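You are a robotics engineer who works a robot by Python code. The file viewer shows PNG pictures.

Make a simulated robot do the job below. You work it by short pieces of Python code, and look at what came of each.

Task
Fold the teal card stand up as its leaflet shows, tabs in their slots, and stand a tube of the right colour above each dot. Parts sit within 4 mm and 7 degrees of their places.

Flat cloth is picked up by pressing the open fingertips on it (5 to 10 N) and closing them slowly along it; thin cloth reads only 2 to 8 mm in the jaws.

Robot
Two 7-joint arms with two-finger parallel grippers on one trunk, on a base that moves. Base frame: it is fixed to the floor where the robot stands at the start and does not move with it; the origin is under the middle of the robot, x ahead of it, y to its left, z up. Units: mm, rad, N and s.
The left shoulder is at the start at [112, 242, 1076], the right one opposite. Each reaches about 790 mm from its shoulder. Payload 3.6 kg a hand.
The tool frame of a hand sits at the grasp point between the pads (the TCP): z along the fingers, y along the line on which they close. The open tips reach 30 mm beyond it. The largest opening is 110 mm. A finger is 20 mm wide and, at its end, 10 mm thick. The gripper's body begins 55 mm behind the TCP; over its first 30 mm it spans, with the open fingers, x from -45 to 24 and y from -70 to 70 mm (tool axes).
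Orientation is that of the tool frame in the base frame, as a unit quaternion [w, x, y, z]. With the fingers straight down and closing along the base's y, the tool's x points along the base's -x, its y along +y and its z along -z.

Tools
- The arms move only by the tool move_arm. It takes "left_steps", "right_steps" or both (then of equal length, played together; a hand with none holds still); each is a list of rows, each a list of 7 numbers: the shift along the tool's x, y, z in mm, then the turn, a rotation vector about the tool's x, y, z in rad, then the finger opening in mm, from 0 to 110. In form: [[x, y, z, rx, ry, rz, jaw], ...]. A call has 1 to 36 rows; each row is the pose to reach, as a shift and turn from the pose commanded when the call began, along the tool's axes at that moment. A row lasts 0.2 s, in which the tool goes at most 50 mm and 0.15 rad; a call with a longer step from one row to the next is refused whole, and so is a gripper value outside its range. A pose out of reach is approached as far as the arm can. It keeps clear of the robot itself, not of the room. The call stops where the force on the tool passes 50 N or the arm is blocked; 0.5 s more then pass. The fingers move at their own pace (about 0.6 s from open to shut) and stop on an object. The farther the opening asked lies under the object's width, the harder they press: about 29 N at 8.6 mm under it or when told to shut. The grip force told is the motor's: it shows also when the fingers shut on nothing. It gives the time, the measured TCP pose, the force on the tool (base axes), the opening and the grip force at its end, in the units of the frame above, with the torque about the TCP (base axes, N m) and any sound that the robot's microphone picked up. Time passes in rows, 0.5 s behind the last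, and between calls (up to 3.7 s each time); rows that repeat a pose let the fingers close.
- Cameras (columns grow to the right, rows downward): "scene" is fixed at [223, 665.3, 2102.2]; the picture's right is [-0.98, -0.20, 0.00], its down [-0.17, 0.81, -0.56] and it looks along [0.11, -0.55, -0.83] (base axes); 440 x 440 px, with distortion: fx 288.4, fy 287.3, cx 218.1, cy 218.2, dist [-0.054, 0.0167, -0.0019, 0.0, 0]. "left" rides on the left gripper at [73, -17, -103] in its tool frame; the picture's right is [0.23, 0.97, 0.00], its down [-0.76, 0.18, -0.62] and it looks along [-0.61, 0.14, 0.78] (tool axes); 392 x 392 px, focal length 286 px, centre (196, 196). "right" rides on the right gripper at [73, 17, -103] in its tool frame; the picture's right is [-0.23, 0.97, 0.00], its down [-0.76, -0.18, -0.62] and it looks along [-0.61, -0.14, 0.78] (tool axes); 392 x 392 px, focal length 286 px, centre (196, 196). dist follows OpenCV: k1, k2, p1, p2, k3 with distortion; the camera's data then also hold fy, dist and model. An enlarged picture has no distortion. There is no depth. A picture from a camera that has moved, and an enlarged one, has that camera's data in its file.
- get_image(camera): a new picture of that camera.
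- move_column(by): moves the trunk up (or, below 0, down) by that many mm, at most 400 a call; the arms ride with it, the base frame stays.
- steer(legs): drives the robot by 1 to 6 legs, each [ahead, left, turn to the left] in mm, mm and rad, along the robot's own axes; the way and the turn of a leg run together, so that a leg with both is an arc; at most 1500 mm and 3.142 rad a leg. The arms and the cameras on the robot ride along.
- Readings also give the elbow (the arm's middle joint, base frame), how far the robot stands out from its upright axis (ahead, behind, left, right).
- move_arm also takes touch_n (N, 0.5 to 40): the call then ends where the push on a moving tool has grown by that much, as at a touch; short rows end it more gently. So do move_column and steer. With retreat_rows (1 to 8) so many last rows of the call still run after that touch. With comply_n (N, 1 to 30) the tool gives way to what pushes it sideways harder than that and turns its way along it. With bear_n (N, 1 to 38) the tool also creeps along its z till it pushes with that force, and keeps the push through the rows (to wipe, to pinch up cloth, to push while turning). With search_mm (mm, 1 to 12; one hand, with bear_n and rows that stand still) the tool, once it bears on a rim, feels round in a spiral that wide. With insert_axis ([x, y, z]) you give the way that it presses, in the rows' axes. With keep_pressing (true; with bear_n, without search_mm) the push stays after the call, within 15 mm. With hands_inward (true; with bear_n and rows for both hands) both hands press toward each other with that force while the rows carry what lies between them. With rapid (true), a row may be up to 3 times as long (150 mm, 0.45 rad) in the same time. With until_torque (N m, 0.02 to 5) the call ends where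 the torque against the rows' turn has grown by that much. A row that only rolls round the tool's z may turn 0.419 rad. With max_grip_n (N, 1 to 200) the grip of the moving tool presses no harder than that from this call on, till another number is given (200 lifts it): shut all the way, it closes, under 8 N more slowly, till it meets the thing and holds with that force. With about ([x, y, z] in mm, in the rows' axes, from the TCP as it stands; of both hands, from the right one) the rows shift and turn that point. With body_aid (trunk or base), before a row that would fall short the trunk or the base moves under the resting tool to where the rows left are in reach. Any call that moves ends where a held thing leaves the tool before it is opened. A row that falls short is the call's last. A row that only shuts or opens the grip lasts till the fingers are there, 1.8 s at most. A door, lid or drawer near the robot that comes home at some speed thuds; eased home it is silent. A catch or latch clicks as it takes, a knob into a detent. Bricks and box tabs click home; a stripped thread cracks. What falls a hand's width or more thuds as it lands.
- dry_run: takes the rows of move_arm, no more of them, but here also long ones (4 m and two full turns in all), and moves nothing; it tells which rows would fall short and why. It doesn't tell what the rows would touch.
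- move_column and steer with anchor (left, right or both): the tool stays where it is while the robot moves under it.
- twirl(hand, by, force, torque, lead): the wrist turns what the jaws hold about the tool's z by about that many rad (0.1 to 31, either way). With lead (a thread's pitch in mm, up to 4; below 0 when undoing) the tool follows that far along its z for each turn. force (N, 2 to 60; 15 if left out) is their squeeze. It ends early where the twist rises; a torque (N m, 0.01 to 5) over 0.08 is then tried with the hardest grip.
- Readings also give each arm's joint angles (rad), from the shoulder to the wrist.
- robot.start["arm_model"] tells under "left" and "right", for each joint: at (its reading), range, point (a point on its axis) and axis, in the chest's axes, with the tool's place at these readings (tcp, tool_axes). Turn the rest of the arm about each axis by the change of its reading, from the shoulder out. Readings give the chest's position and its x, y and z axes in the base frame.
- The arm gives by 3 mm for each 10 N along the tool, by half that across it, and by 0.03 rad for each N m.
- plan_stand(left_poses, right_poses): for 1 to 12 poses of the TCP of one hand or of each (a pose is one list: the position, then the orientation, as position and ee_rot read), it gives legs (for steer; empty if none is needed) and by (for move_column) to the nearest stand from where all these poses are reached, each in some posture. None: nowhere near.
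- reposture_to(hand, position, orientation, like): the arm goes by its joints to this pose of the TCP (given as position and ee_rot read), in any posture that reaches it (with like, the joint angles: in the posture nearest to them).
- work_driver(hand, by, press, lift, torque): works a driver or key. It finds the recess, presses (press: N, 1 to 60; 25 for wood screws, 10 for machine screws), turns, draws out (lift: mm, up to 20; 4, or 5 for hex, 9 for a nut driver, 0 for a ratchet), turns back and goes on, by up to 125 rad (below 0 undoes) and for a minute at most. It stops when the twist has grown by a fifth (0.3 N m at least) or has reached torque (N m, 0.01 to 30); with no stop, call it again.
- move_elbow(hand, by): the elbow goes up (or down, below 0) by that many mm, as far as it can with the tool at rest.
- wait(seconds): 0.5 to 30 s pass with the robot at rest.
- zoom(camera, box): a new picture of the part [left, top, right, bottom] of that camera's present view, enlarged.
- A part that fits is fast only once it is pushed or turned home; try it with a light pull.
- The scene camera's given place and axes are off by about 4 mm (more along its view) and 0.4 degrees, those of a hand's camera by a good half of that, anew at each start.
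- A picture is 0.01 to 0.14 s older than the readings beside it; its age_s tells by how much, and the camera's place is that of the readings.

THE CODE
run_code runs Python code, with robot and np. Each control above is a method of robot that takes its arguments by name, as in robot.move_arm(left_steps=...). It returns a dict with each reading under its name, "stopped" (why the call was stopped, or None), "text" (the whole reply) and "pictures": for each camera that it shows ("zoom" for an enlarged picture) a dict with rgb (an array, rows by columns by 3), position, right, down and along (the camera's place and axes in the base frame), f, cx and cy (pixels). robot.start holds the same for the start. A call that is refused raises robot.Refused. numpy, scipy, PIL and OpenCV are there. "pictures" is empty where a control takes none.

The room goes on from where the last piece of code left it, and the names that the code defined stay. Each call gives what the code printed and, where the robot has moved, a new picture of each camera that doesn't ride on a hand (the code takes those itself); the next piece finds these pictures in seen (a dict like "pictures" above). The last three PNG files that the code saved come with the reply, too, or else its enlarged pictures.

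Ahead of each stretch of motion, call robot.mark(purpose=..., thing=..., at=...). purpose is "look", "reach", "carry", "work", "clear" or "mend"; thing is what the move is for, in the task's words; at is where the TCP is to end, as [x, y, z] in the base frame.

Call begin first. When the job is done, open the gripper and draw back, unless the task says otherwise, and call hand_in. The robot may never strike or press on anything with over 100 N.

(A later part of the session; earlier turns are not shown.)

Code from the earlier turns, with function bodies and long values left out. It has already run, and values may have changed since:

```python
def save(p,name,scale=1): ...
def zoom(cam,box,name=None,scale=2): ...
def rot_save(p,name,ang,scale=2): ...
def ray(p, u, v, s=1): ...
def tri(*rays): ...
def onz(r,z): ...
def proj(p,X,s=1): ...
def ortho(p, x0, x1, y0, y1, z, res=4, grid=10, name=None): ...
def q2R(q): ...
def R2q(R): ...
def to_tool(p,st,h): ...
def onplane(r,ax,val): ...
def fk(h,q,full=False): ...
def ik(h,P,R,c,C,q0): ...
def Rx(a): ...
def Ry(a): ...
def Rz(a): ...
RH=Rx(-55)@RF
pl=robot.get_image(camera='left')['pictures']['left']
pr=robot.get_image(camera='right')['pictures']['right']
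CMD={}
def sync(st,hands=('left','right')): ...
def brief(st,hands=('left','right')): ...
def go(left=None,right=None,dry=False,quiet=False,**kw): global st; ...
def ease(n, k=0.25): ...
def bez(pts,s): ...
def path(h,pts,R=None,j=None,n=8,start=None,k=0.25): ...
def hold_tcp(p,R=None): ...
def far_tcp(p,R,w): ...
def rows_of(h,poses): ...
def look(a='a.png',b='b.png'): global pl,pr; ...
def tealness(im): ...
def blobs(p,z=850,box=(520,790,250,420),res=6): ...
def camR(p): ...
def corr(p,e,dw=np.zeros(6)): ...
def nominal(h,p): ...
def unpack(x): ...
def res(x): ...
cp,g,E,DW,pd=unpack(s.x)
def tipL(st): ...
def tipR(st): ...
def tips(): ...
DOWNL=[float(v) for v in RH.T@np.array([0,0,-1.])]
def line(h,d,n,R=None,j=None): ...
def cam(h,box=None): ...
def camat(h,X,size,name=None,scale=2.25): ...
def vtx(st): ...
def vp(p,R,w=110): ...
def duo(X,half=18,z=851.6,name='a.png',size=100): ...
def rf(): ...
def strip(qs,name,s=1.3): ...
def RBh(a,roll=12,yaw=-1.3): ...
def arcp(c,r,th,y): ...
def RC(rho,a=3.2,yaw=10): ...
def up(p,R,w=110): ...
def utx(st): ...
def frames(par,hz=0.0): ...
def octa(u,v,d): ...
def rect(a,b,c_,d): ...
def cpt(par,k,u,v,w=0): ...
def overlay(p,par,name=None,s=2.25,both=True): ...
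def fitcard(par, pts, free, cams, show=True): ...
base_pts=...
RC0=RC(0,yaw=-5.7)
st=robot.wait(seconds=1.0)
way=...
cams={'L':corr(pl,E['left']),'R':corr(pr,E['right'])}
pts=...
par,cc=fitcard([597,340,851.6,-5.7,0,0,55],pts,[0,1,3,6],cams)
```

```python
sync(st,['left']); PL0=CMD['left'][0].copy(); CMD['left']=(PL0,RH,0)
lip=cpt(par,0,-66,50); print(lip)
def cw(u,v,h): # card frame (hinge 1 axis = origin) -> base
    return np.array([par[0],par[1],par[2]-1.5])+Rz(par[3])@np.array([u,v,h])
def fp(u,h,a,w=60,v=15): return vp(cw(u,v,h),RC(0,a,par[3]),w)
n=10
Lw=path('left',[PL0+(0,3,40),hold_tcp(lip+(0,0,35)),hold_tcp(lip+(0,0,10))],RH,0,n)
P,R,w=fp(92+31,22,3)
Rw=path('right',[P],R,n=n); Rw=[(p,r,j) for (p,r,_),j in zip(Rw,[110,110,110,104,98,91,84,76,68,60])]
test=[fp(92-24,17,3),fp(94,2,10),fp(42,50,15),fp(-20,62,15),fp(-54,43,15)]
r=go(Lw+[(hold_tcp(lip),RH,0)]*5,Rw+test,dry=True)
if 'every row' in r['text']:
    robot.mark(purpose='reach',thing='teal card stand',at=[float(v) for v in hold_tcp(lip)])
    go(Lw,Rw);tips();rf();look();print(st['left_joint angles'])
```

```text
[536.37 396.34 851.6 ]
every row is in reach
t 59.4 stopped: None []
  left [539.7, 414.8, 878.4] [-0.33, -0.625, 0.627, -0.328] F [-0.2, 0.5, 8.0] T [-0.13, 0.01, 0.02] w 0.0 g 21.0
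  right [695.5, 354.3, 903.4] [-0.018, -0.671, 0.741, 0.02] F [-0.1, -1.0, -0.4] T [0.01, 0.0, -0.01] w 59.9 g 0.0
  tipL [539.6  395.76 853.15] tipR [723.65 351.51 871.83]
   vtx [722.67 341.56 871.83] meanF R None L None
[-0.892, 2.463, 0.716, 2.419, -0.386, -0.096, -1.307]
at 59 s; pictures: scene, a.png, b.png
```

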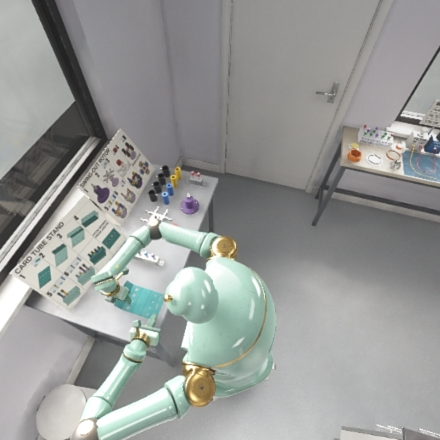

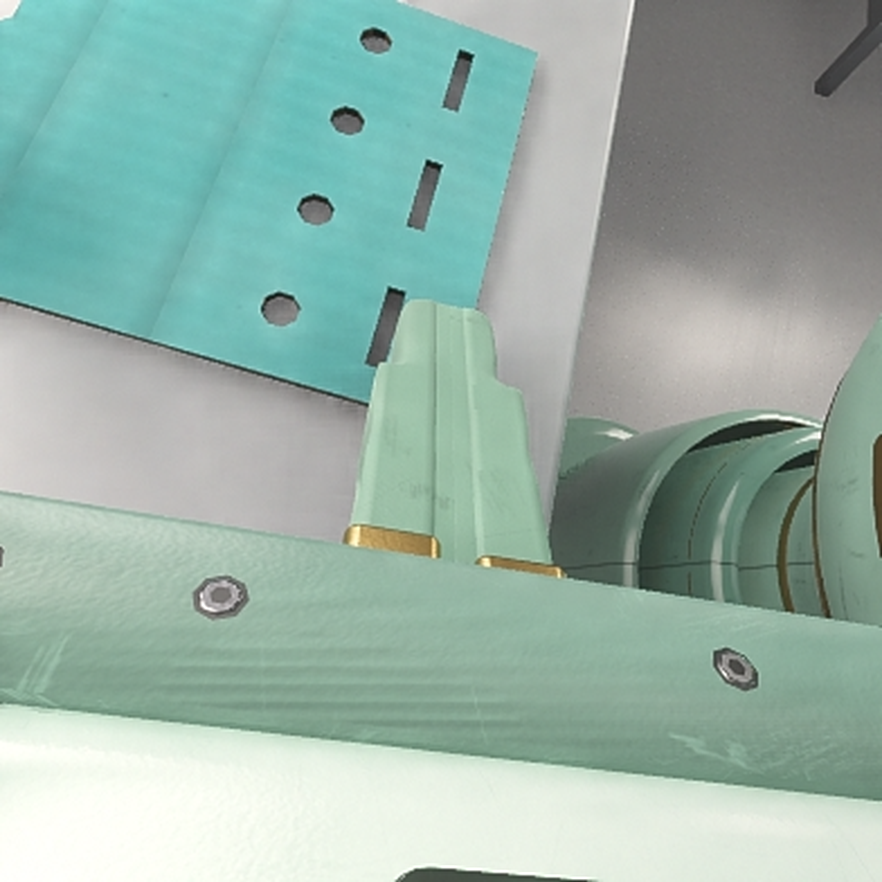

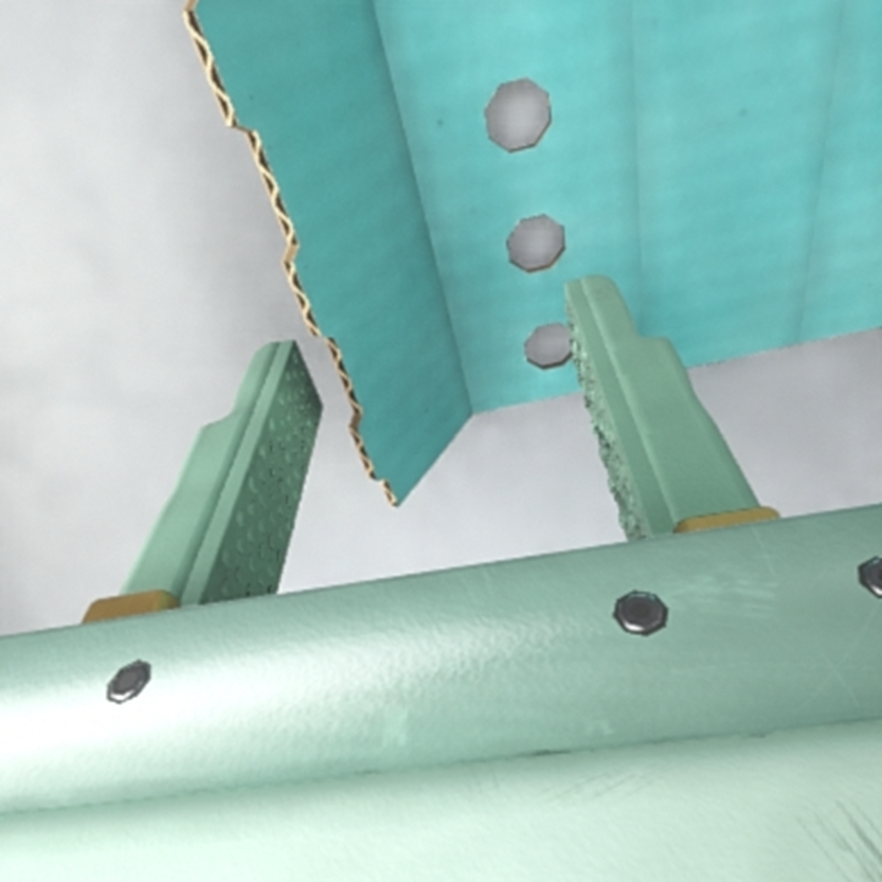

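```python
cams={'L':corr(pl,E['left']),'R':corr(pr,E['right'])}
base_pts=[('L',(0,-25,43.5,0),(281,309),2.25),('L',(0,-25,14.5,0),(315.5,209),2.25),('L',(0,-25,-14.5,0),(347,120),2.25),('L',(0,-25,-43.5,0),(376,40),2.25),('L',(0,-71,-60,0),(538,52),2.25)]
pts=base_pts+[('R',(2,25,-14.5,0),(518,115),2.25),('R',(2,25,14.5,0),(536,243),2.25),('R',(3,39.7,60,0),(398,506),2.25),('R',(3,39.7,-10,0),(254,132),2.25),('R',(2,49.2,60,0),(472,413),2.25)]
par,cc=fitcard(par,pts,[0,1,3,6],cams)
def tocard(X): return Rz(-par[3])@(np.array(X)-[par[0],par[1],par[2]-1.5])
def toolpt(h,c_,pt):
    # a tool point in the base frame, from the card-registered camera
    n_=corr(nominal(h,c_),E[h]); return c_['position']+camR(c_)@camR(n_).T@(np.array(pt,float)-n_['position'])
for pt in[(-10,-10,29.5),(10,-10,29.5),(-10,0,29.5)]:print(tocard(toolpt('left',cc['L'],pt)))
print(tocard(toolpt('right',cc['R'],(10,-30,29.5))),tocard(vtx(st)))
overlay(cc['L'],par,'a.png');
```

```text
card [595.34 332.65 851.6   -8.66   0.     0.    55.46] res px [ -6.2  -6.2  -2.   -2.9   1.2  -0.3   3.3   2.    5.6   6.2   5.8 -36.8  -0.7 -19.3 -26.1  -6.7  23.5  52.4 -13.4  -4.1] {'L': array([ 0.38, -3.9 ,  2.44]), 'R': array([-0.38,  3.9 , -5.84])}
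[-55.76  52.12   4.7 ]
[-54.29  40.85  21.16]
[-65.67  50.8    4.68]
[124.01  26.15  13.23] [124.53  27.97  21.73]
at 59 s; pictures: a.png
```

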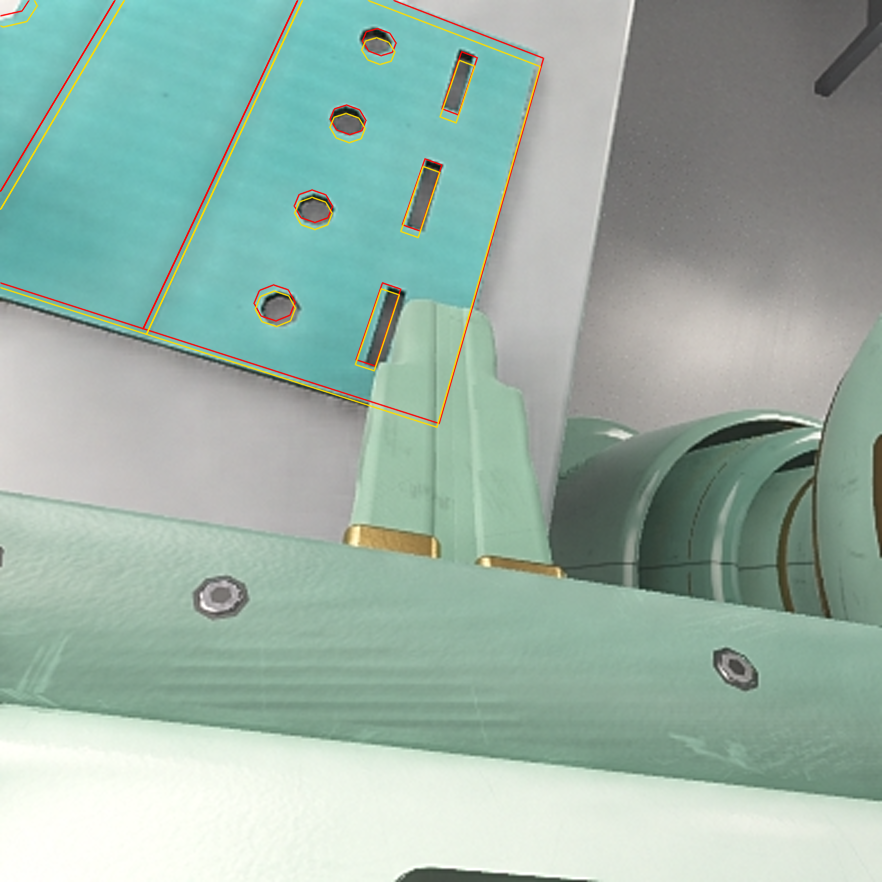

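```python
pts[8]=('R',(3,39.7,-30,0),(258,132),2.25)
par,cc=fitcard([597,340,851.6,-5.7,0,0,55],pts,[0,1,3,6],cams)
for pt in[(-10,-10,29.5),(10,-10,29.5),(-10,0,29.5),(-10,-14.5,0),(10,-14.5,0)]:print(tocard(toolpt('left',cc['L'],pt)))
print(tocard(toolpt('right',cc['R'],(10,-30,29.5))),tocard(vtx(st)))
```

```text
card [596.97 340.19 851.6   -5.6    0.     0.    54.8 ] res px [-0.4 -0.4 -0.   0.  -0.4  0.1 -1.4  0.1  2.1  0.1 -0.8  1.2 -0.5  1.1  0.9 -1.  -0.7 -1.4  2.2  0.3] {'L': array([0.65, 0.07, 0.83]), 'R': array([-0.65, -0.07, -0.21])}
[-53.34  51.38   3.07]
[-52.23  40.06  19.53]
[-63.3   50.41   3.09]
[-51.19  75.97  19.85]
[-50.07  64.65  36.3 ]
[124.98  13.66  21.65] [124.96  13.63  21.73]
at 59 s; pictures: none, as the robot has not moved
```

```python
P=CMD['left'][0]
robot.mark(purpose='reach',thing='teal card stand',at=[536,414.8,877])
go([(P+(-0.5,0,4.5),RH,0),(P+(-3.5,0,5.5),RH,0),(P+(-3.7,0,1),RH,0)],quiet=True)
go([CMD['left']]*3,bear_n=28,insert_axis=DOWNL,keep_pressing=True,quiet=True);tips()
def onflap(th,r): 
    t=np.radians(th);return 92+r*np.cos(t)+1.5*np.sin(t),r*np.sin(t)-1.5*np.cos(t)
uh=[(120,22),(115,22.5),(109,24.5),(102,26.5),(95,27.5)]+[onflap(t,r_) for t,r_ in[(103,27),(118,26.5),(132,26.5),(142,26.5),(146,26.5),(146,26.5),(146,26.5)]]
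way=[fp(u,h,3) for u,h in uh]
robot.mark(purpose='work',thing='teal card stand',at=[float(v) for v in way[-1][0]])
go(right=way);rf();print(tocard(vtx(st)),uh[-1]);look()
```

```text
tipL [534.71 396.49 852.26] tipR [721.7  351.35 871.67]
t 63.6 stopped: None []
  left [534.6, 416.0, 877.2] [-0.332, -0.621, 0.626, -0.335] F [-0.8, -1.1, 28.8] T [-0.56, -0.02, -0.05] w 0.0 g 20.3
  right [642.5, 360.2, 898.8] [-0.015, -0.671, 0.741, 0.018] F [1.1, -0.6, 2.9] T [-0.06, -0.16, -0.03] w 60.0 g 0.4
   vtx [669.94 347.48 867.41] meanF R [1.79, -0.76, 3.53] L [-0.69, 0.53, 28.65]
[71.91 14.38 17.31] (np.float64(70.86929368249751), np.float64(16.062168300807354))
at 64 s; pictures: scene, a.png, b.png
```

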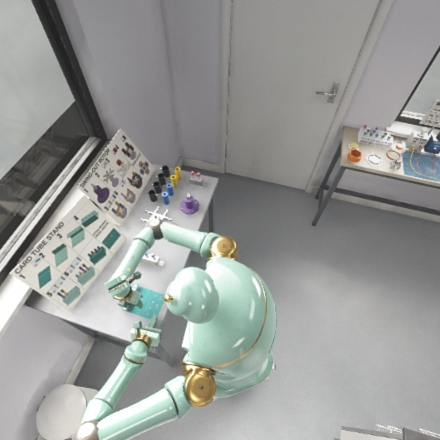

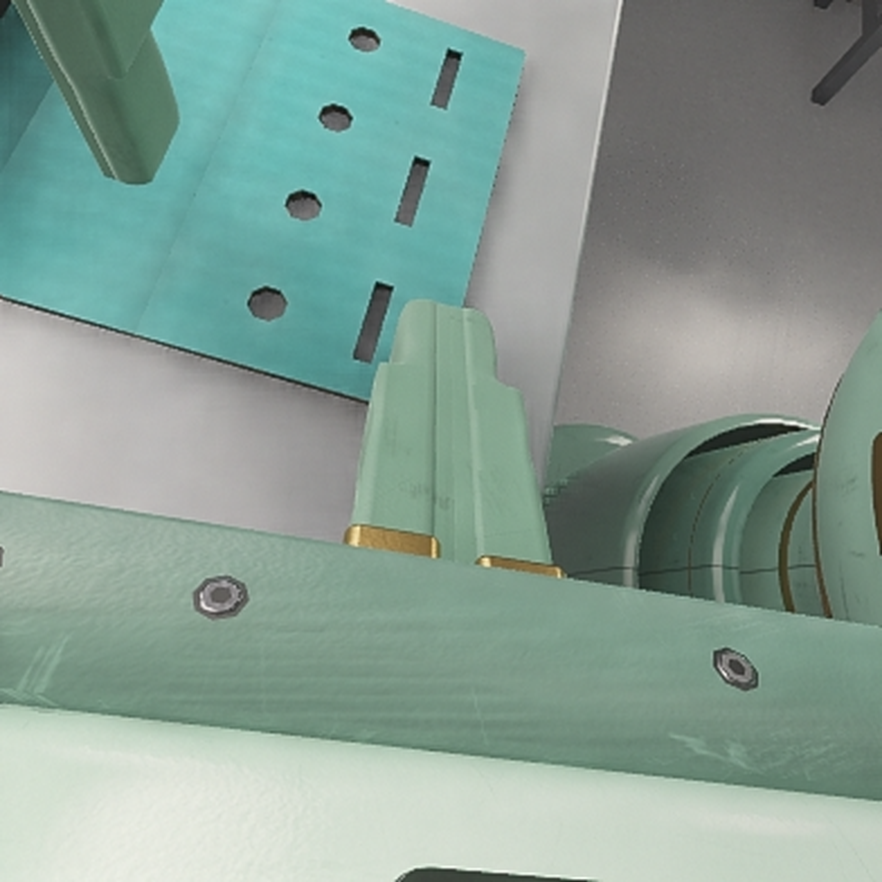

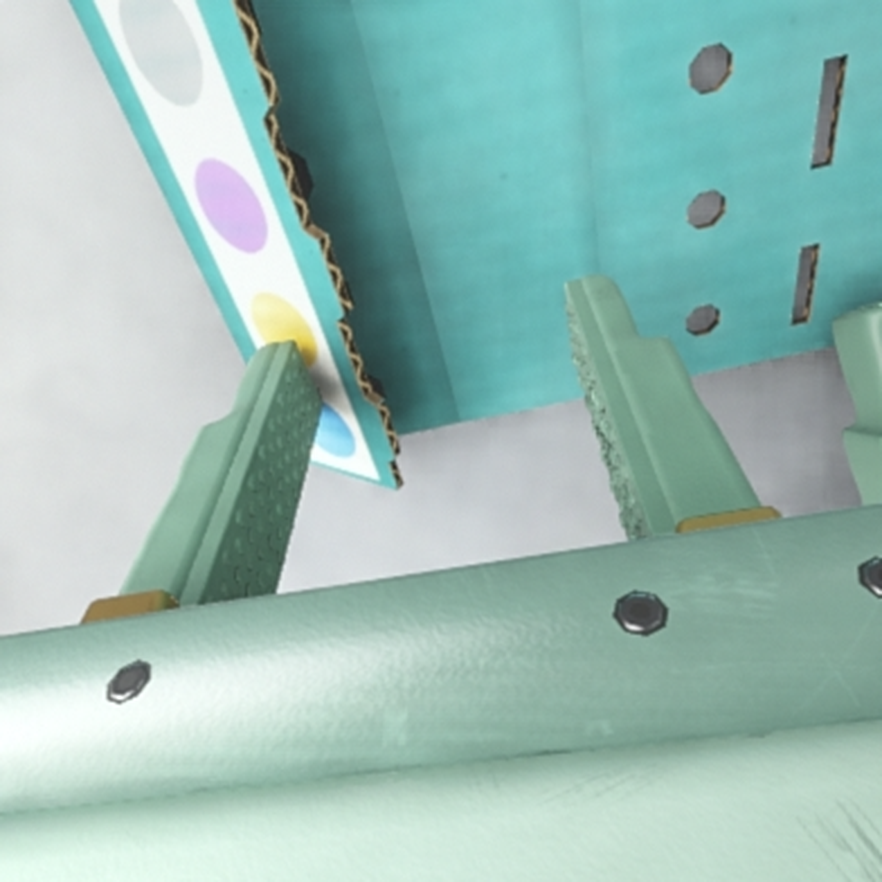

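```python
cams={'L':corr(pl,E['left']),'R':corr(pr,E['right'])}
base_pts=[('L',(0,-25,43.5,0),(267,303.5),2.25),('L',(0,-25,14.5,0),(303,205),2.25),('L',(0,-25,-14.5,0),(335.5,117.5),2.25),('L',(0,-25,-43.5,0),(365,39),2.25),('L',(0,-71,-60,0),(526,51),2.25)]
pts=base_pts+[('R',(0,-25,-14.5,0),(711,68),2.25),('R',(0,-25,14.5,0),(706.5,209),2.25),('R',(0,-25,43.5,0),(702.5,319.5),2.25),('R',(3,39.7,60,-3),(396,490),2.25),('R',(3,39.7,-10,-3),(308,228),2.25),('R',(1,42,60,0),(461,422),2.25)]
par,cc=fitcard([597,340,851.6,-5.7,0,0,143],pts,[0,1,3,6],cams)
overlay(cc['R'],par,'a.png');
```

```text
card [595.74 339.99 851.6   -6.03   0.     0.   145.04] res px [-0.3 -0.6 -0.2 -0.2 -0.7  0.1 -1.5  0.5  2.9  0.5  0.1  1.   0.2  0.3  0.7  0.2  2.8 -1.9 -3.4 -0.2  0.8  0.4] {'L': array([0.04, 0.32, 0.62]), 'R': array([-0.04, -0.32,  0.23])}
at 64 s; pictures: a.png
```

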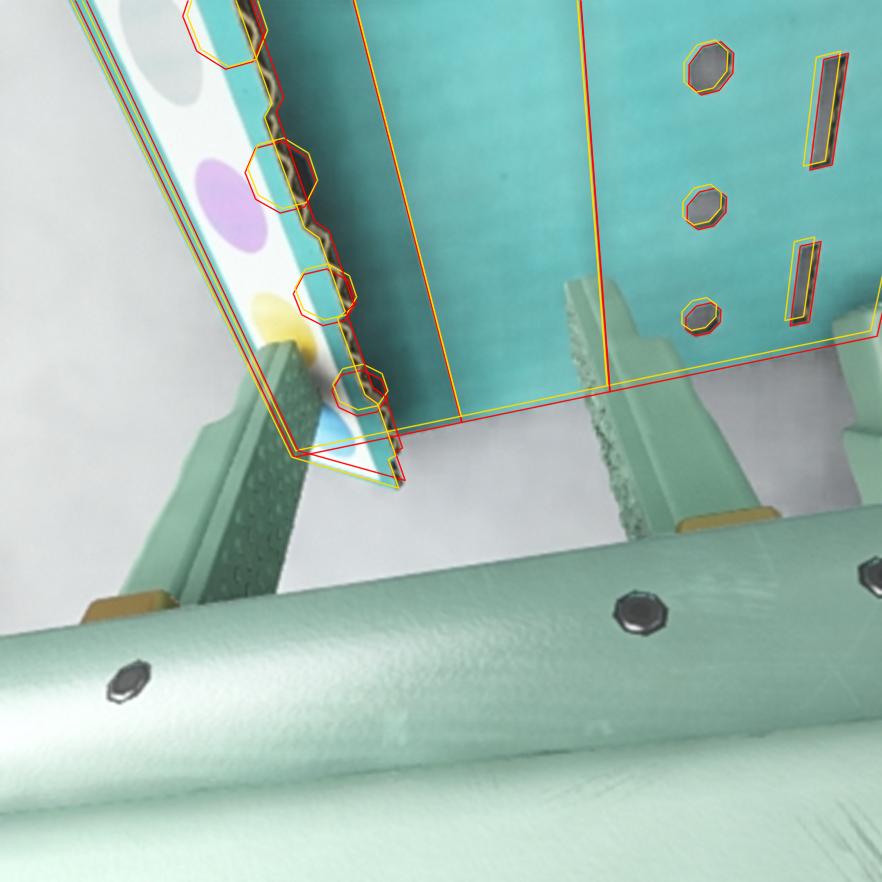

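```python
uh=[onflap(t,r_) for t,r_ in[(140,27),(128,27),(113,27),(98,27),(85,27)]]+[(100,24.5),(102,20)]
way=[fp(u,h,3+0.5*i) for i,(u,h) in enumerate(uh)]
robot.mark(purpose='work',thing='teal card stand',at=[float(v) for v in way[-1][0]])
go(right=way);print(tocard(vtx(st)));look(None,'b.png')
```

```text
t 66.0 stopped: None []
  left [534.6, 415.9, 877.2] [-0.332, -0.621, 0.626, -0.335] F [-0.2, -0.2, 28.6] T [-0.52, 0.01, 0.0] w 0.0 g 20.7
  right [673.5, 356.6, 902.0] [-0.036, -0.667, 0.743, 0.038] F [-0.1, -0.1, 0.2] T [0.0, 0.04, 0.0] w 59.7 g 0.1
[102.11  14.54  18.97]
at 66 s; pictures: scene, b.png
```

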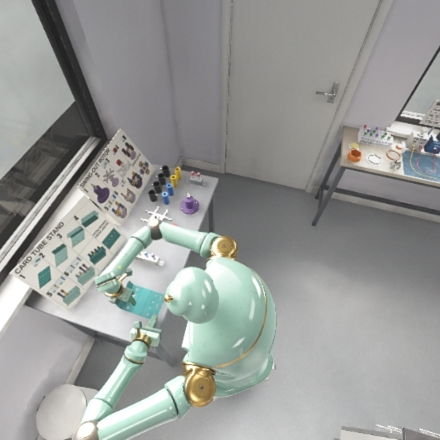

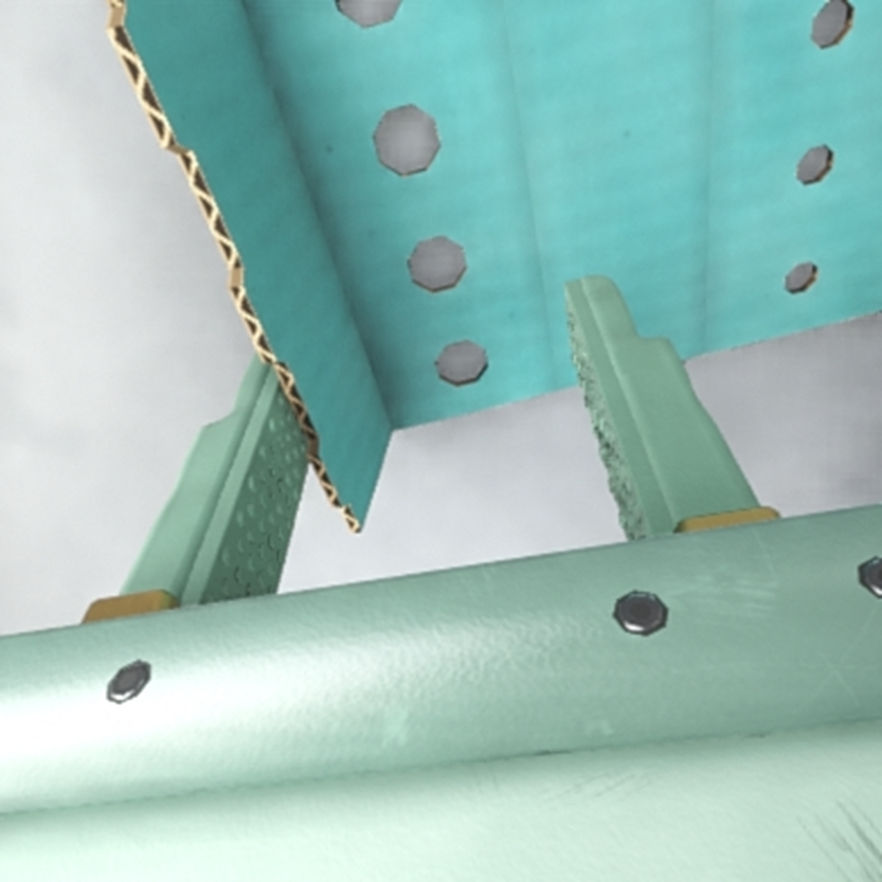

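```python
cams={'L':corr(pl,E['left']),'R':corr(pr,E['right'])}
pts=base_pts+[('R',(0,-25,14.5,0),(815,164),2.25),('R',(0,-25,43.5,0),(801,277),2.25),('R',(2,25,-14.5,0),(406.5,140),2.25),('R',(2,25,14.5,0),(437,264),2.25),('R',(2,25,43.5,0),(461.5,363),2.25),('R',(3,39.7,60,0),(362,532),2.25),('R',(3,39.7,-30,0),(192,151),2.25)]
par,cc=fitcard([597,340,851.6,-5.7,0,0,80],pts,[0,1,3,6],cams)
overlay(cc['R'],par,'a.png');camat('right',cpt(par,3,40,25,-3),66,'b.png');print(tocard(toolpt('right',cc['R'],(10,-30,29.5))))
```

```text
card [596.9  340.06 851.6   -5.89   0.     0.    75.37] res px [-0.2 -0.5 -0.3 -0.1 -0.8  0.1 -1.7  0.5  2.7  0.2 -0.2 -0.4  0.5 -0.5 -0.3  1.   0.3  0.8  0.6  0.9  0.2 -0.6 -0.4 -0.9] {'L': array([0.82, 0.4 , 0.62]), 'R': array([-0.82, -0.4 ,  0.55])}
[101.69  14.49  19.6 ]
at 66 s; pictures: a.png, b.png
```

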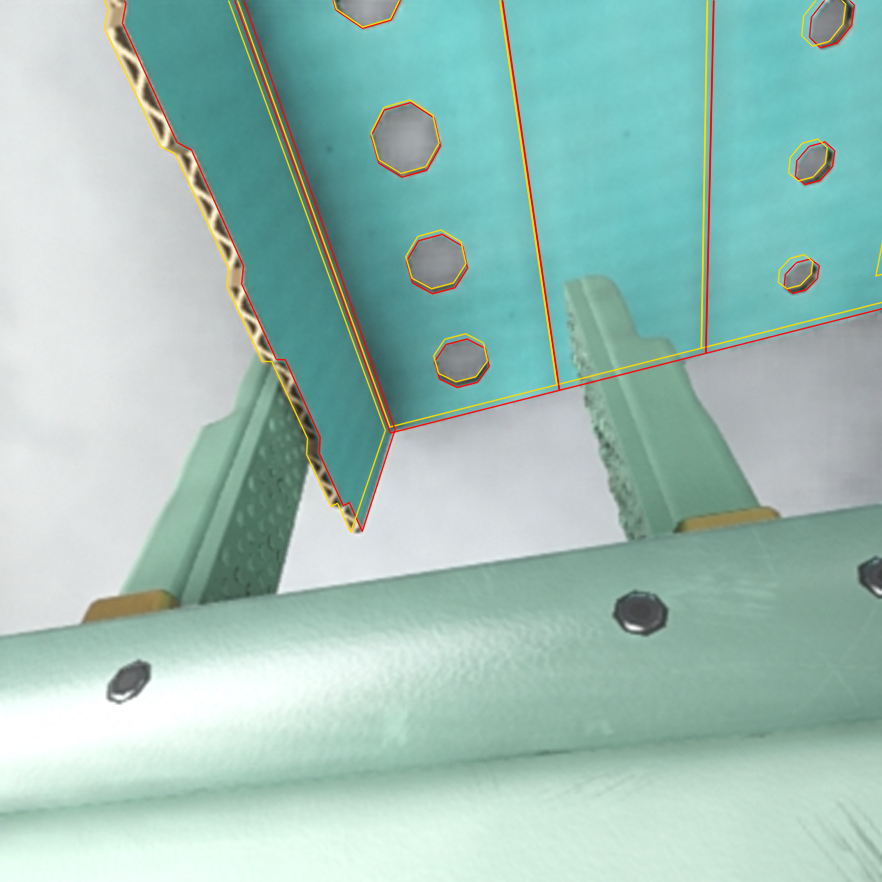

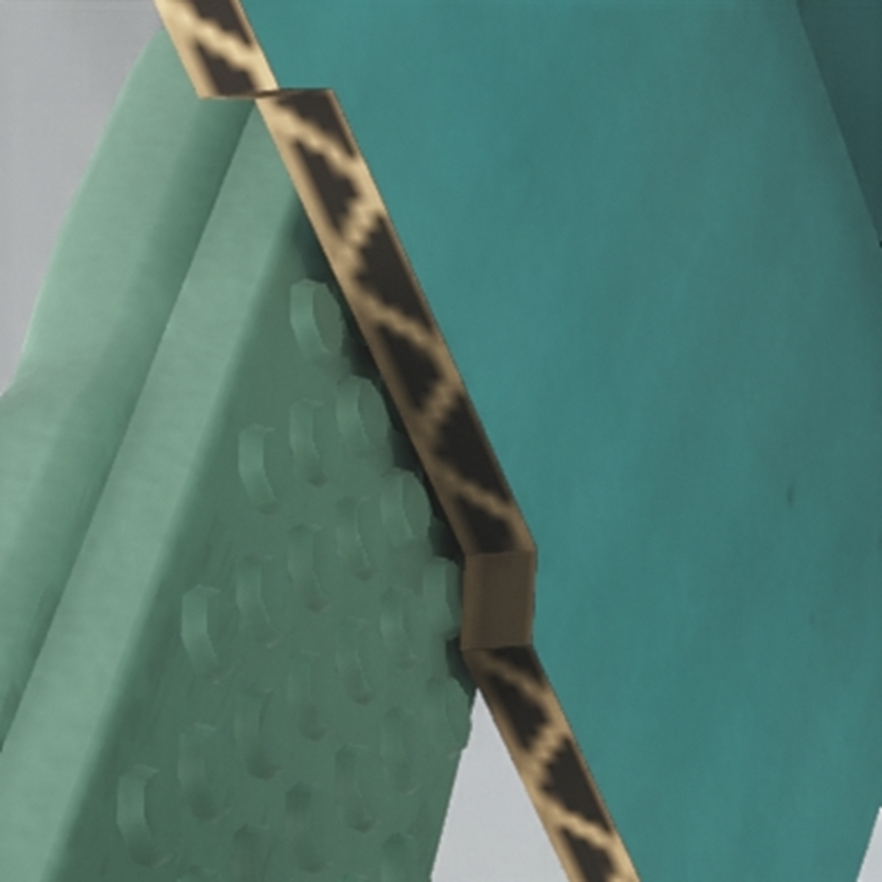

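```python
uh=[(99,23),(94,26)]+[onflap(t,r_) for t,r_ in[(106,27),(124,26.5),(141,26.5),(154,26.5),(161,26.5),(161,26.5),(161,26.5)]]
way=[fp(u,h,max(1,5.5-i)) for i,(u,h) in enumerate(uh)]
robot.mark(purpose='work',thing='teal card stand',at=[float(v) for v in fp(*onflap(175,26.5),1)[0]])
go(right=way,quiet=True);rf();print(tocard(vtx(st)),uh[-1])
if np.linalg.norm(st['right_mean force'])<7.5:
    uh=[onflap(t,26.5) for t in(167,172,175,175,175)]
    go(right=[fp(u,h,1) for u,h in uh]);rf();print(tocard(vtx(st)),uh[-1])
look(None,'b.png')
```

```text
vtx [666.28 348.03 860.23] meanF R [4.23, -0.16, 2.76] L [-0.8, 0.59, 28.92]
[68.2  15.04 10.13] (np.float64(67.43210997830384), np.float64(10.045833956513626))
t 69.0 stopped: None []
  left [534.7, 415.9, 877.2] [-0.332, -0.621, 0.626, -0.335] F [-0.2, 0.3, 28.8] T [-0.54, -0.02, -0.04] w 0.0 g 20.9
  right [636.2, 360.7, 887.2] [-0.002, -0.669, 0.743, 0.003] F [2.7, -0.1, 3.9] T [-0.01, -0.19, -0.02] w 60.2 g 1.8
   vtx [664.88 347.66 856.98] meanF R [3.35, -0.03, 4.25] L [-0.67, -0.01, 28.46]
[66.84 14.54  6.88] (np.float64(65.73157411469023), np.float64(3.8039192299505604))
at 69 s; pictures: scene, b.png
```

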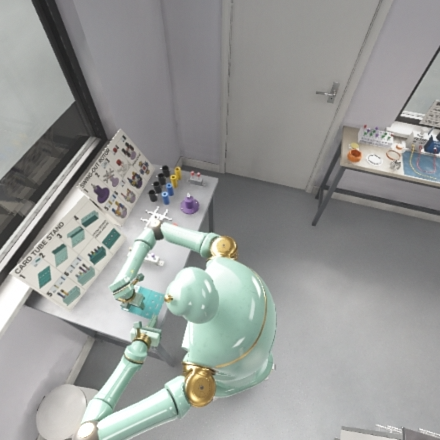

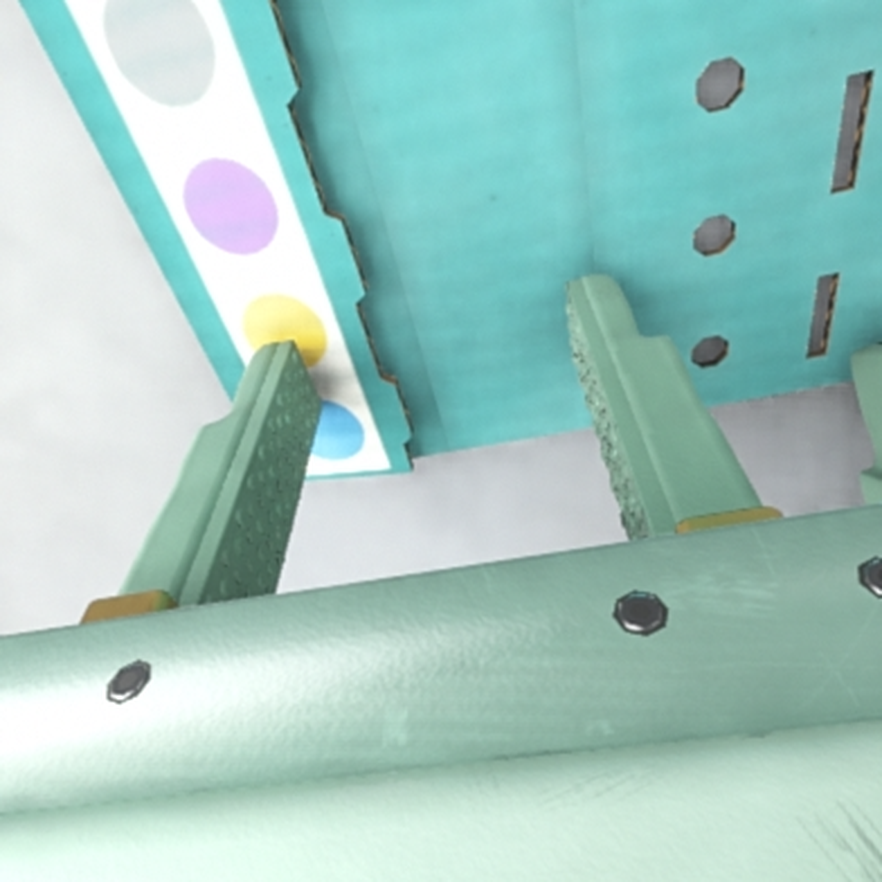

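```python
cams={'L':corr(pl,E['left']),'R':corr(pr,E['right'])}
pts=base_pts+[('R',(0,-25,-14.5,0),(720,84),2.25),('R',(0,-25,14.5,0),(714.5,235),2.25),('R',(0,-25,43.5,0),(710,351),2.25),('R',(3,39.7,60,-3),(411,472),2.25),('R',(3,39.7,-10,-3),(326,216),2.25),('R',(1,42,60,0),(445,454),2.25)]
par,cc=fitcard([597,340,851.6,-5.7,0,0,170],pts,[0,1,3,6],cams)
print(tocard(toolpt('right',cc['R'],(10,-30,29.5))))
camat('right',cpt(par,3,40,55,-3),66,'b.png');
```

```text
card [596.44 340.09 851.6   -6.13   0.     0.   173.22] res px [-0.6 -0.7 -0.4 -0.2 -0.7  0.1 -1.3  0.5  3.1  0.6 -0.9  1.  -0.5  0.7  0.1  0.8  0.6 -0.2 -3.4 -2.1  5.9 -0.6] {'L': array([0.54, 0.46, 0.66]), 'R': array([-0.54, -0.46, -0.58])}
[67.84 14.63  5.95]
at 69 s; pictures: b.png
```

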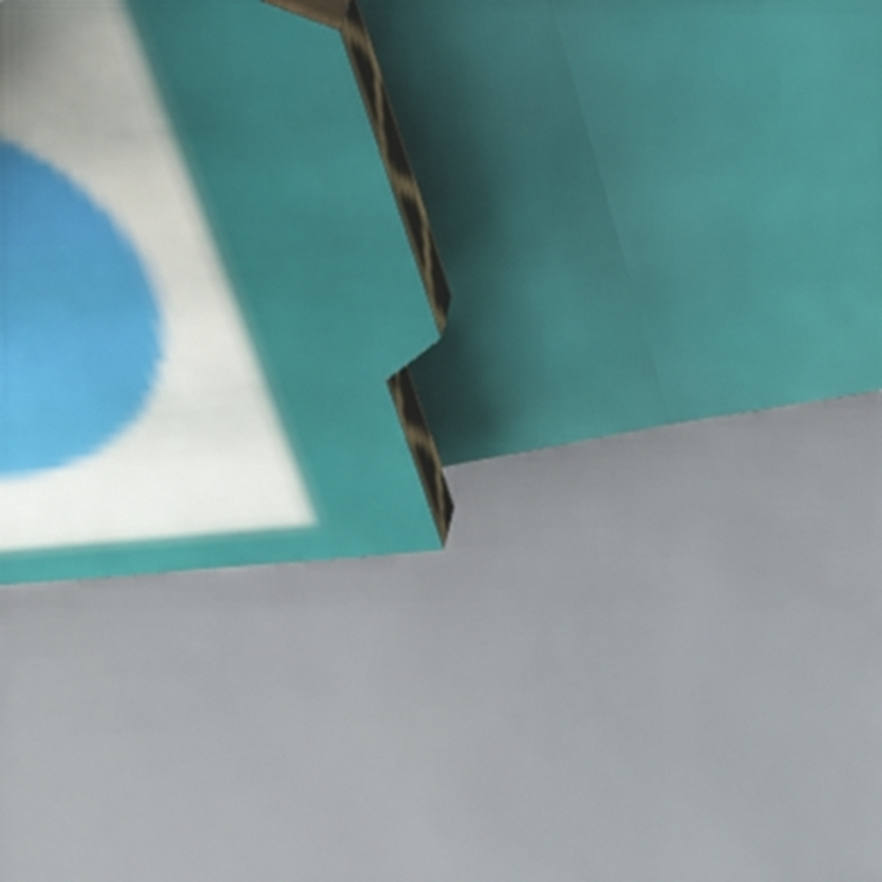

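```python
par[:4]=[596.7,340.1,851.6,-5.95]
uh=[(66.3,2),(66.3,2)]+[onflap(t,r_) for t,r_ in[(168,26),(152,26.5),(133,27),(113,27.5),(95,28)]]+[(99,24),(101,16),(100,9),(99,6)]
way=[fp(u,h,a) for (u,h),a in zip(uh,[1,1,1,2,3.5,5,6.5,8,9,10,10])]
robot.mark(purpose='work',thing='teal card stand',at=[float(v) for v in way[-1][0]])
go(right=way);print(tocard(vtx(st)));look(None,'b.png')
```

```text
t 71.5 stopped: None []
  left [534.6, 415.8, 877.2] [-0.332, -0.621, 0.626, -0.335] F [0.2, -1.0, 27.2] T [-0.55, -0.01, 0.0] w 0.0 g 20.6
  right [674.9, 357.5, 890.0] [-0.057, -0.666, 0.741, 0.065] F [0.4, 0.0, 0.1] T [-0.02, 0.02, -0.02] w 59.9 g 0.0
[100.28  15.42   5.17]
at 72 s; pictures: scene, b.png
```

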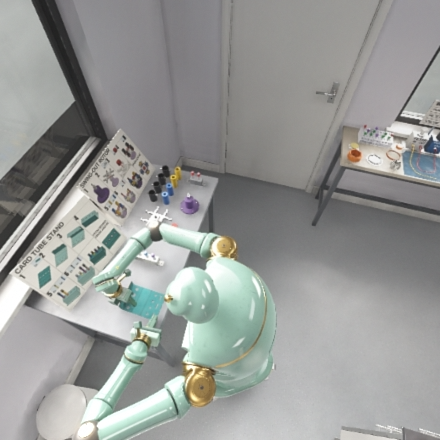

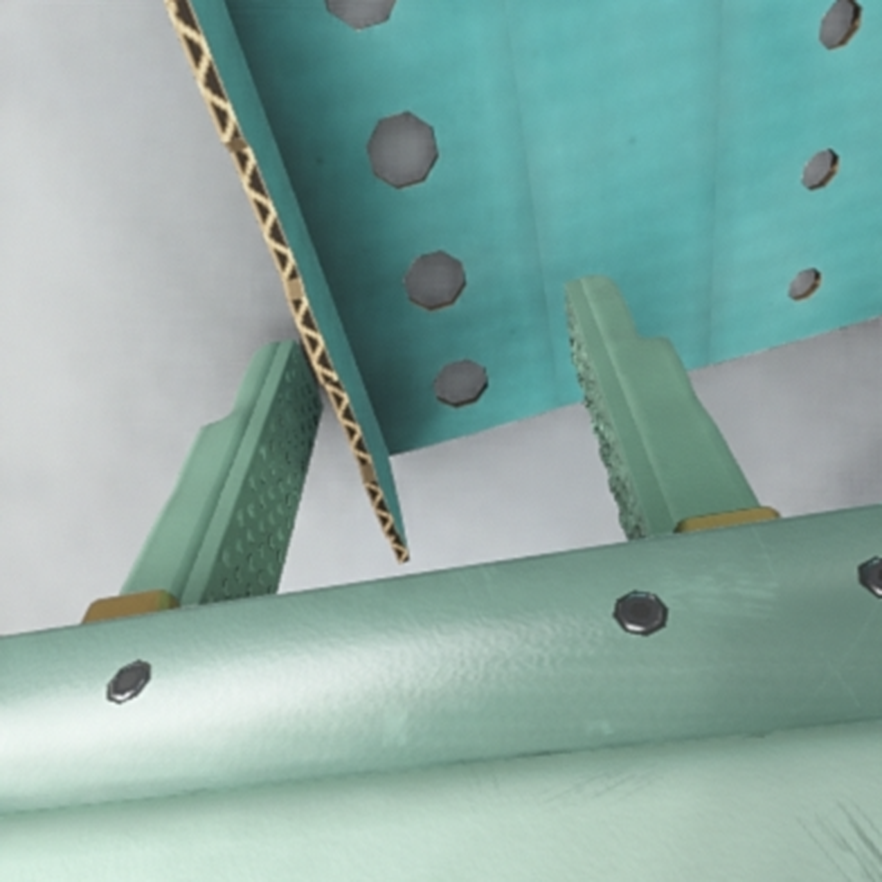

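```python
cams={'L':corr(pl,E['left']),'R':corr(pr,E['right'])}
pts=base_pts+[('R',(0,-25,14.5,0),(820.5,169),2.25),('R',(0,-25,43.5,0),(805,283.5),2.25),('R',(2,25,-14.5,0),(402.5,150),2.25),('R',(2,25,14.5,0),(435,280),2.25),('R',(2,25,43.5,0),(460.5,383),2.25),('R',(3,39.7,60,0),(411,561),2.25),('R',(3,39.7,60,-3),(401,564),2.25),('R',(3,39.7,-30,0),(250,144),2.25)]
par,cc=fitcard([597,340,851.6,-5.7,0,0,90],pts,[0,1,3,6],cams)
overlay(cc['R'],par,'a.png');print(tocard(toolpt('right',cc['R'],(10,-30,29.5))),tocard(toolpt('right',cc['R'],(-10,-30,29.5))))
```

```text
card [596.33 339.54 851.6   -6.02   0.     0.    91.06] res px [-0.3 -0.7 -0.3 -0.2 -0.7  0.1 -1.5  0.5  2.8  0.5  0.2 -0.9  0.7 -0.1 -0.6  0.8  0.1  1.4  0.7  1.3  0.9 -1.9 -1.8 -1.   0.   0. ] {'L': array([0.42, 0.14, 0.68]), 'R': array([-0.42, -0.14, -1.03])}
[100.67  15.56   5.89] [100.67  35.56   5.94]
at 72 s; pictures: a.png
```

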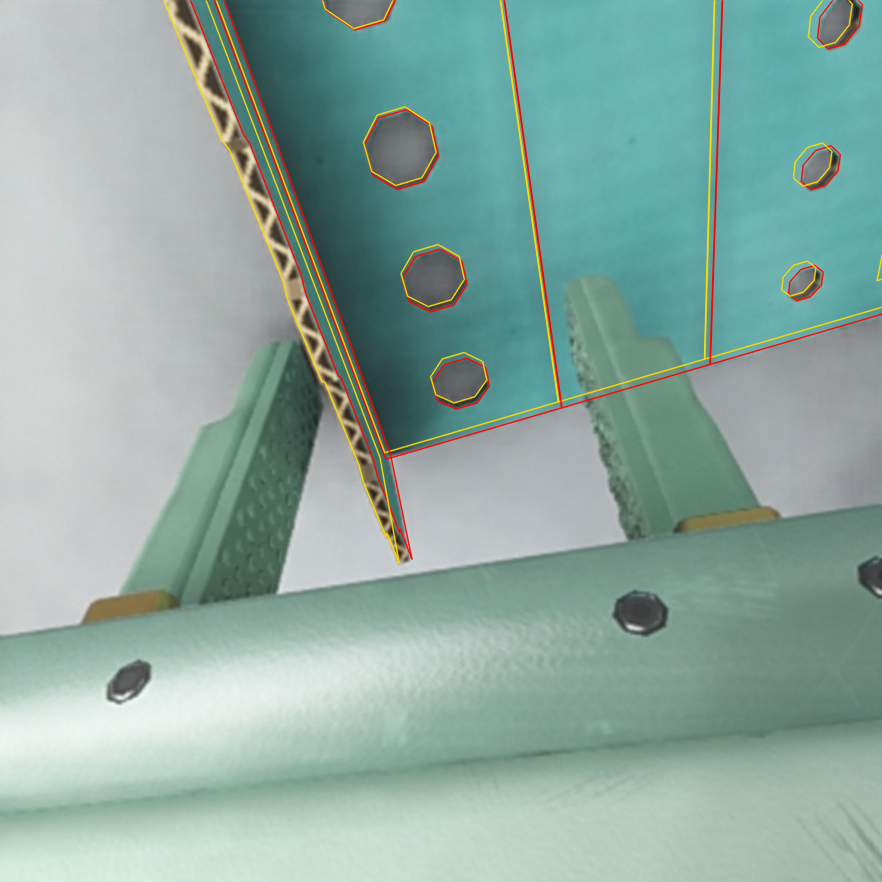

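```python
def H3p(a1,a2):
    a=np.radians(a1);b=np.radians(a1+a2);return np.array([42*np.cos(a)+50*np.cos(b),42*np.sin(a)+50*np.sin(b)])
def dv(a): return np.array([np.cos(np.radians(a)),np.sin(np.radians(a))])
OFF=np.array([-1.0,0.0])
def upc(uh,rho,a,dy,v=35,w=60): return up(cw(uh[0]+OFF[0],v,uh[1]+OFF[1]),RC(rho,a,par[3]+dy),w)
def vpc(uh,rho,a,dy,v=16,w=60): return vp(cw(uh[0]+OFF[0],v,uh[1]+OFF[1]),RC(rho,a,par[3]+dy),w)
way=[upc((98,3),0,8,1),upc((95.5,1),0,6,2.5),upc((93,0.5),0,5,3),upc((91,0.5),0,5,3)]
for psi,rho in[(1,0.5),(3.5,2.5),(8,6),(14,10),(21,14),(29,17.5),(37,19.5),(45,20),(52,20),(55,20),(55,20),(55,20)]:
    a1=0.27*psi;U=H3p(a1,psi-a1)+0.5*dv(psi+90)+1.5*dv(psi)+2.4*dv(180+a1)
    way.append(upc(U,rho,5,3))
r=go(right=way,dry=True)
if 'every row' in r['text']:
    robot.mark(purpose='work',thing='teal card stand',at=[float(v) for v in way[-1][0]])
    go(right=way);rf();print(tocard(utx(st)),U,st['right_elbow']);look()
```

```text
every row is in reach
t 74.9 stopped: None []
  left [535.0, 415.8, 877.2] [-0.332, -0.621, 0.626, -0.334] F [-0.4, 0.4, 30.0] T [-0.54, 0.01, -0.06] w 0.0 g 20.5
  right [642.1, 347.0, 931.6] [0.103, -0.668, 0.723, 0.143] F [9.5, -2.4, 4.1] T [0.01, -0.44, -0.23] w 61.5 g 5.2
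   vtx [670.58 345.92 897.94] meanF R [10.73, -2.09, 4.88] L [-0.78, 0.24, 29.31]
[72.93 32.93 54.64] [67.41 52.62] [573.8, 21.2, 1013.8]
at 75 s; pictures: scene, a.png, b.png
```

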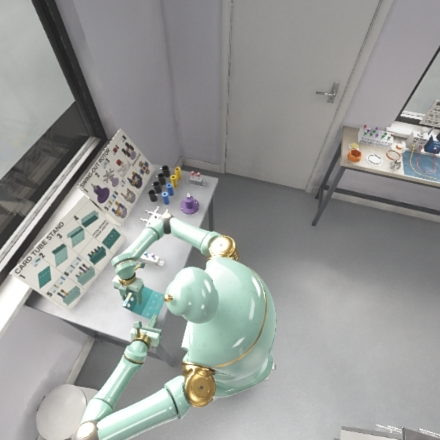

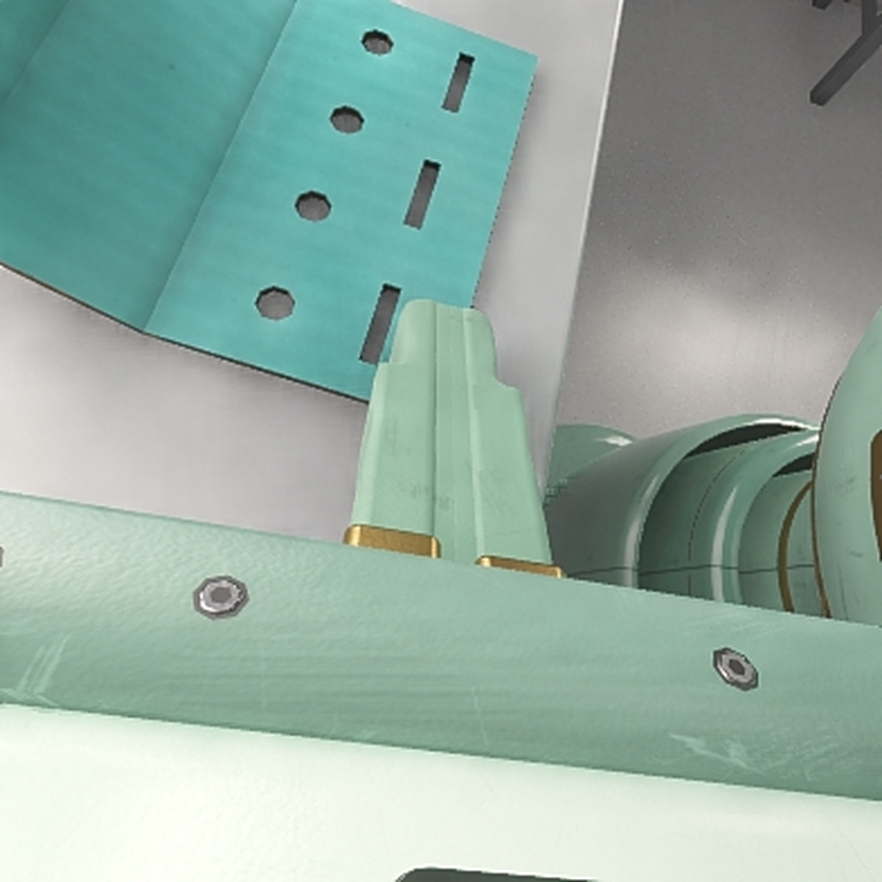

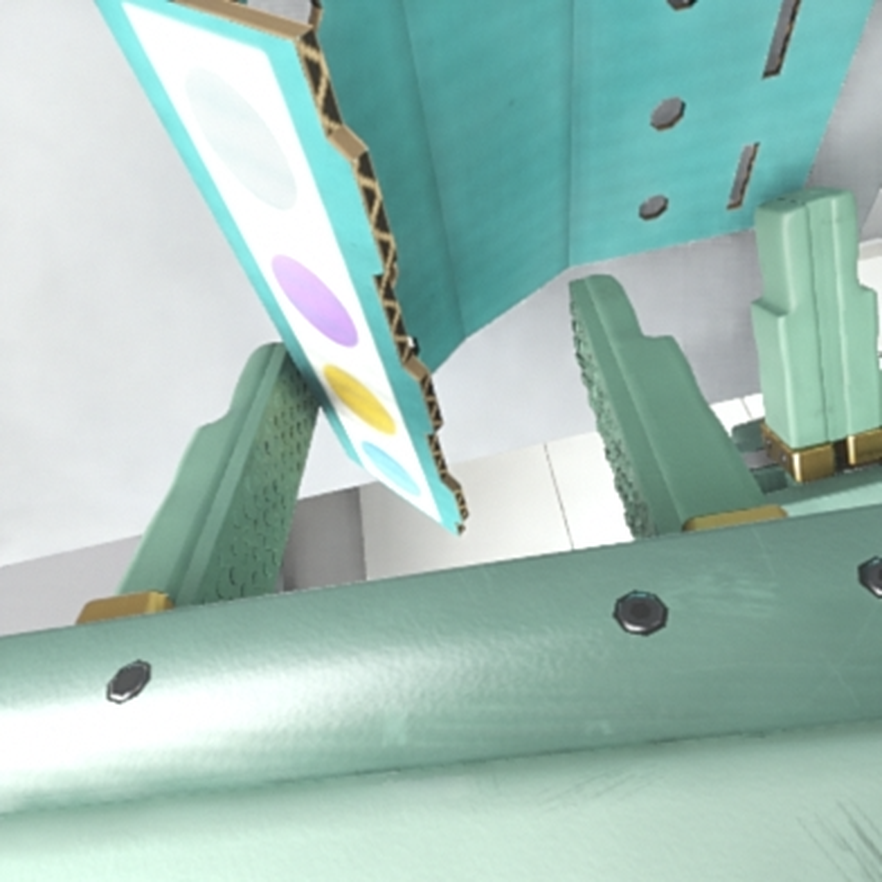

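```python
cams={'L':corr(pl,E['left']),'R':corr(pr,E['right'])}
base_pts=[('L',(0,-25,43.5,0),(275.5,302.5),2.25),('L',(0,-25,14.5,0),(313,206),2.25),('L',(0,-25,-14.5,0),(346.5,119.5),2.25),('L',(0,-25,-43.5,0),(377,42),2.25),('L',(0,-71.6,-60,0),(538,57),2.25)]
pts=base_pts+[('R',(0,-25,14.5,0),(667.5,113),2.25),('R',(0,-25,43.5,0),(653.5,207),2.25),('R',(0,-0.3,60,0),(569,267),2.25),('R',(1,41.8,60,0),(466,338),2.25),('R',(3,39.7,60,-3),(459,536),2.25),('R',(3,39.7,-60,-3),(295,40),2.25),('R',(3,39.7,-60,0),(316,31),2.25),('R',(3,0,60,-3),(352,462),2.25)]
parold=par.copy()
par,cc=fitcard([595,340,851.6,-6.7,25,20,90],pts,[0,1,3,4,5,6],cams)
overlay(cc['R'],par,'a.png');overlay(cc['L'],par,'b.png');print(tocard(toolpt('right',cc['R'],(10,-30.7,29.5))),tocard(toolpt('right',cc['R'],(-10,-30.7,29.5))),H3p(*par[4:6]))
camat('right',cpt(par,3,0,22,-3),66,'c.png');
```

```text
card [594.39 339.39 851.6   -6.91  28.06  15.29  88.52] res px [-0.   0.  -0.4 -0.3 -0.8  0.1 -1.8  0.5  3.2  0.2 -1.   0.7 -0.4  0.2  0.2  0.7  0.4  0.4  2.6  1.2 -0.8  3.3  0.1 -3.7 -0.3 -2.8] {'L': array([0.08, 1.08, 0.43]), 'R': array([-0.08, -1.08, -0.32])}
[74.91 15.07 48.27] [74.33 33.87 55.09] [73.42 54.08]
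at 75 s; pictures: a.png, b.png, c.png
```

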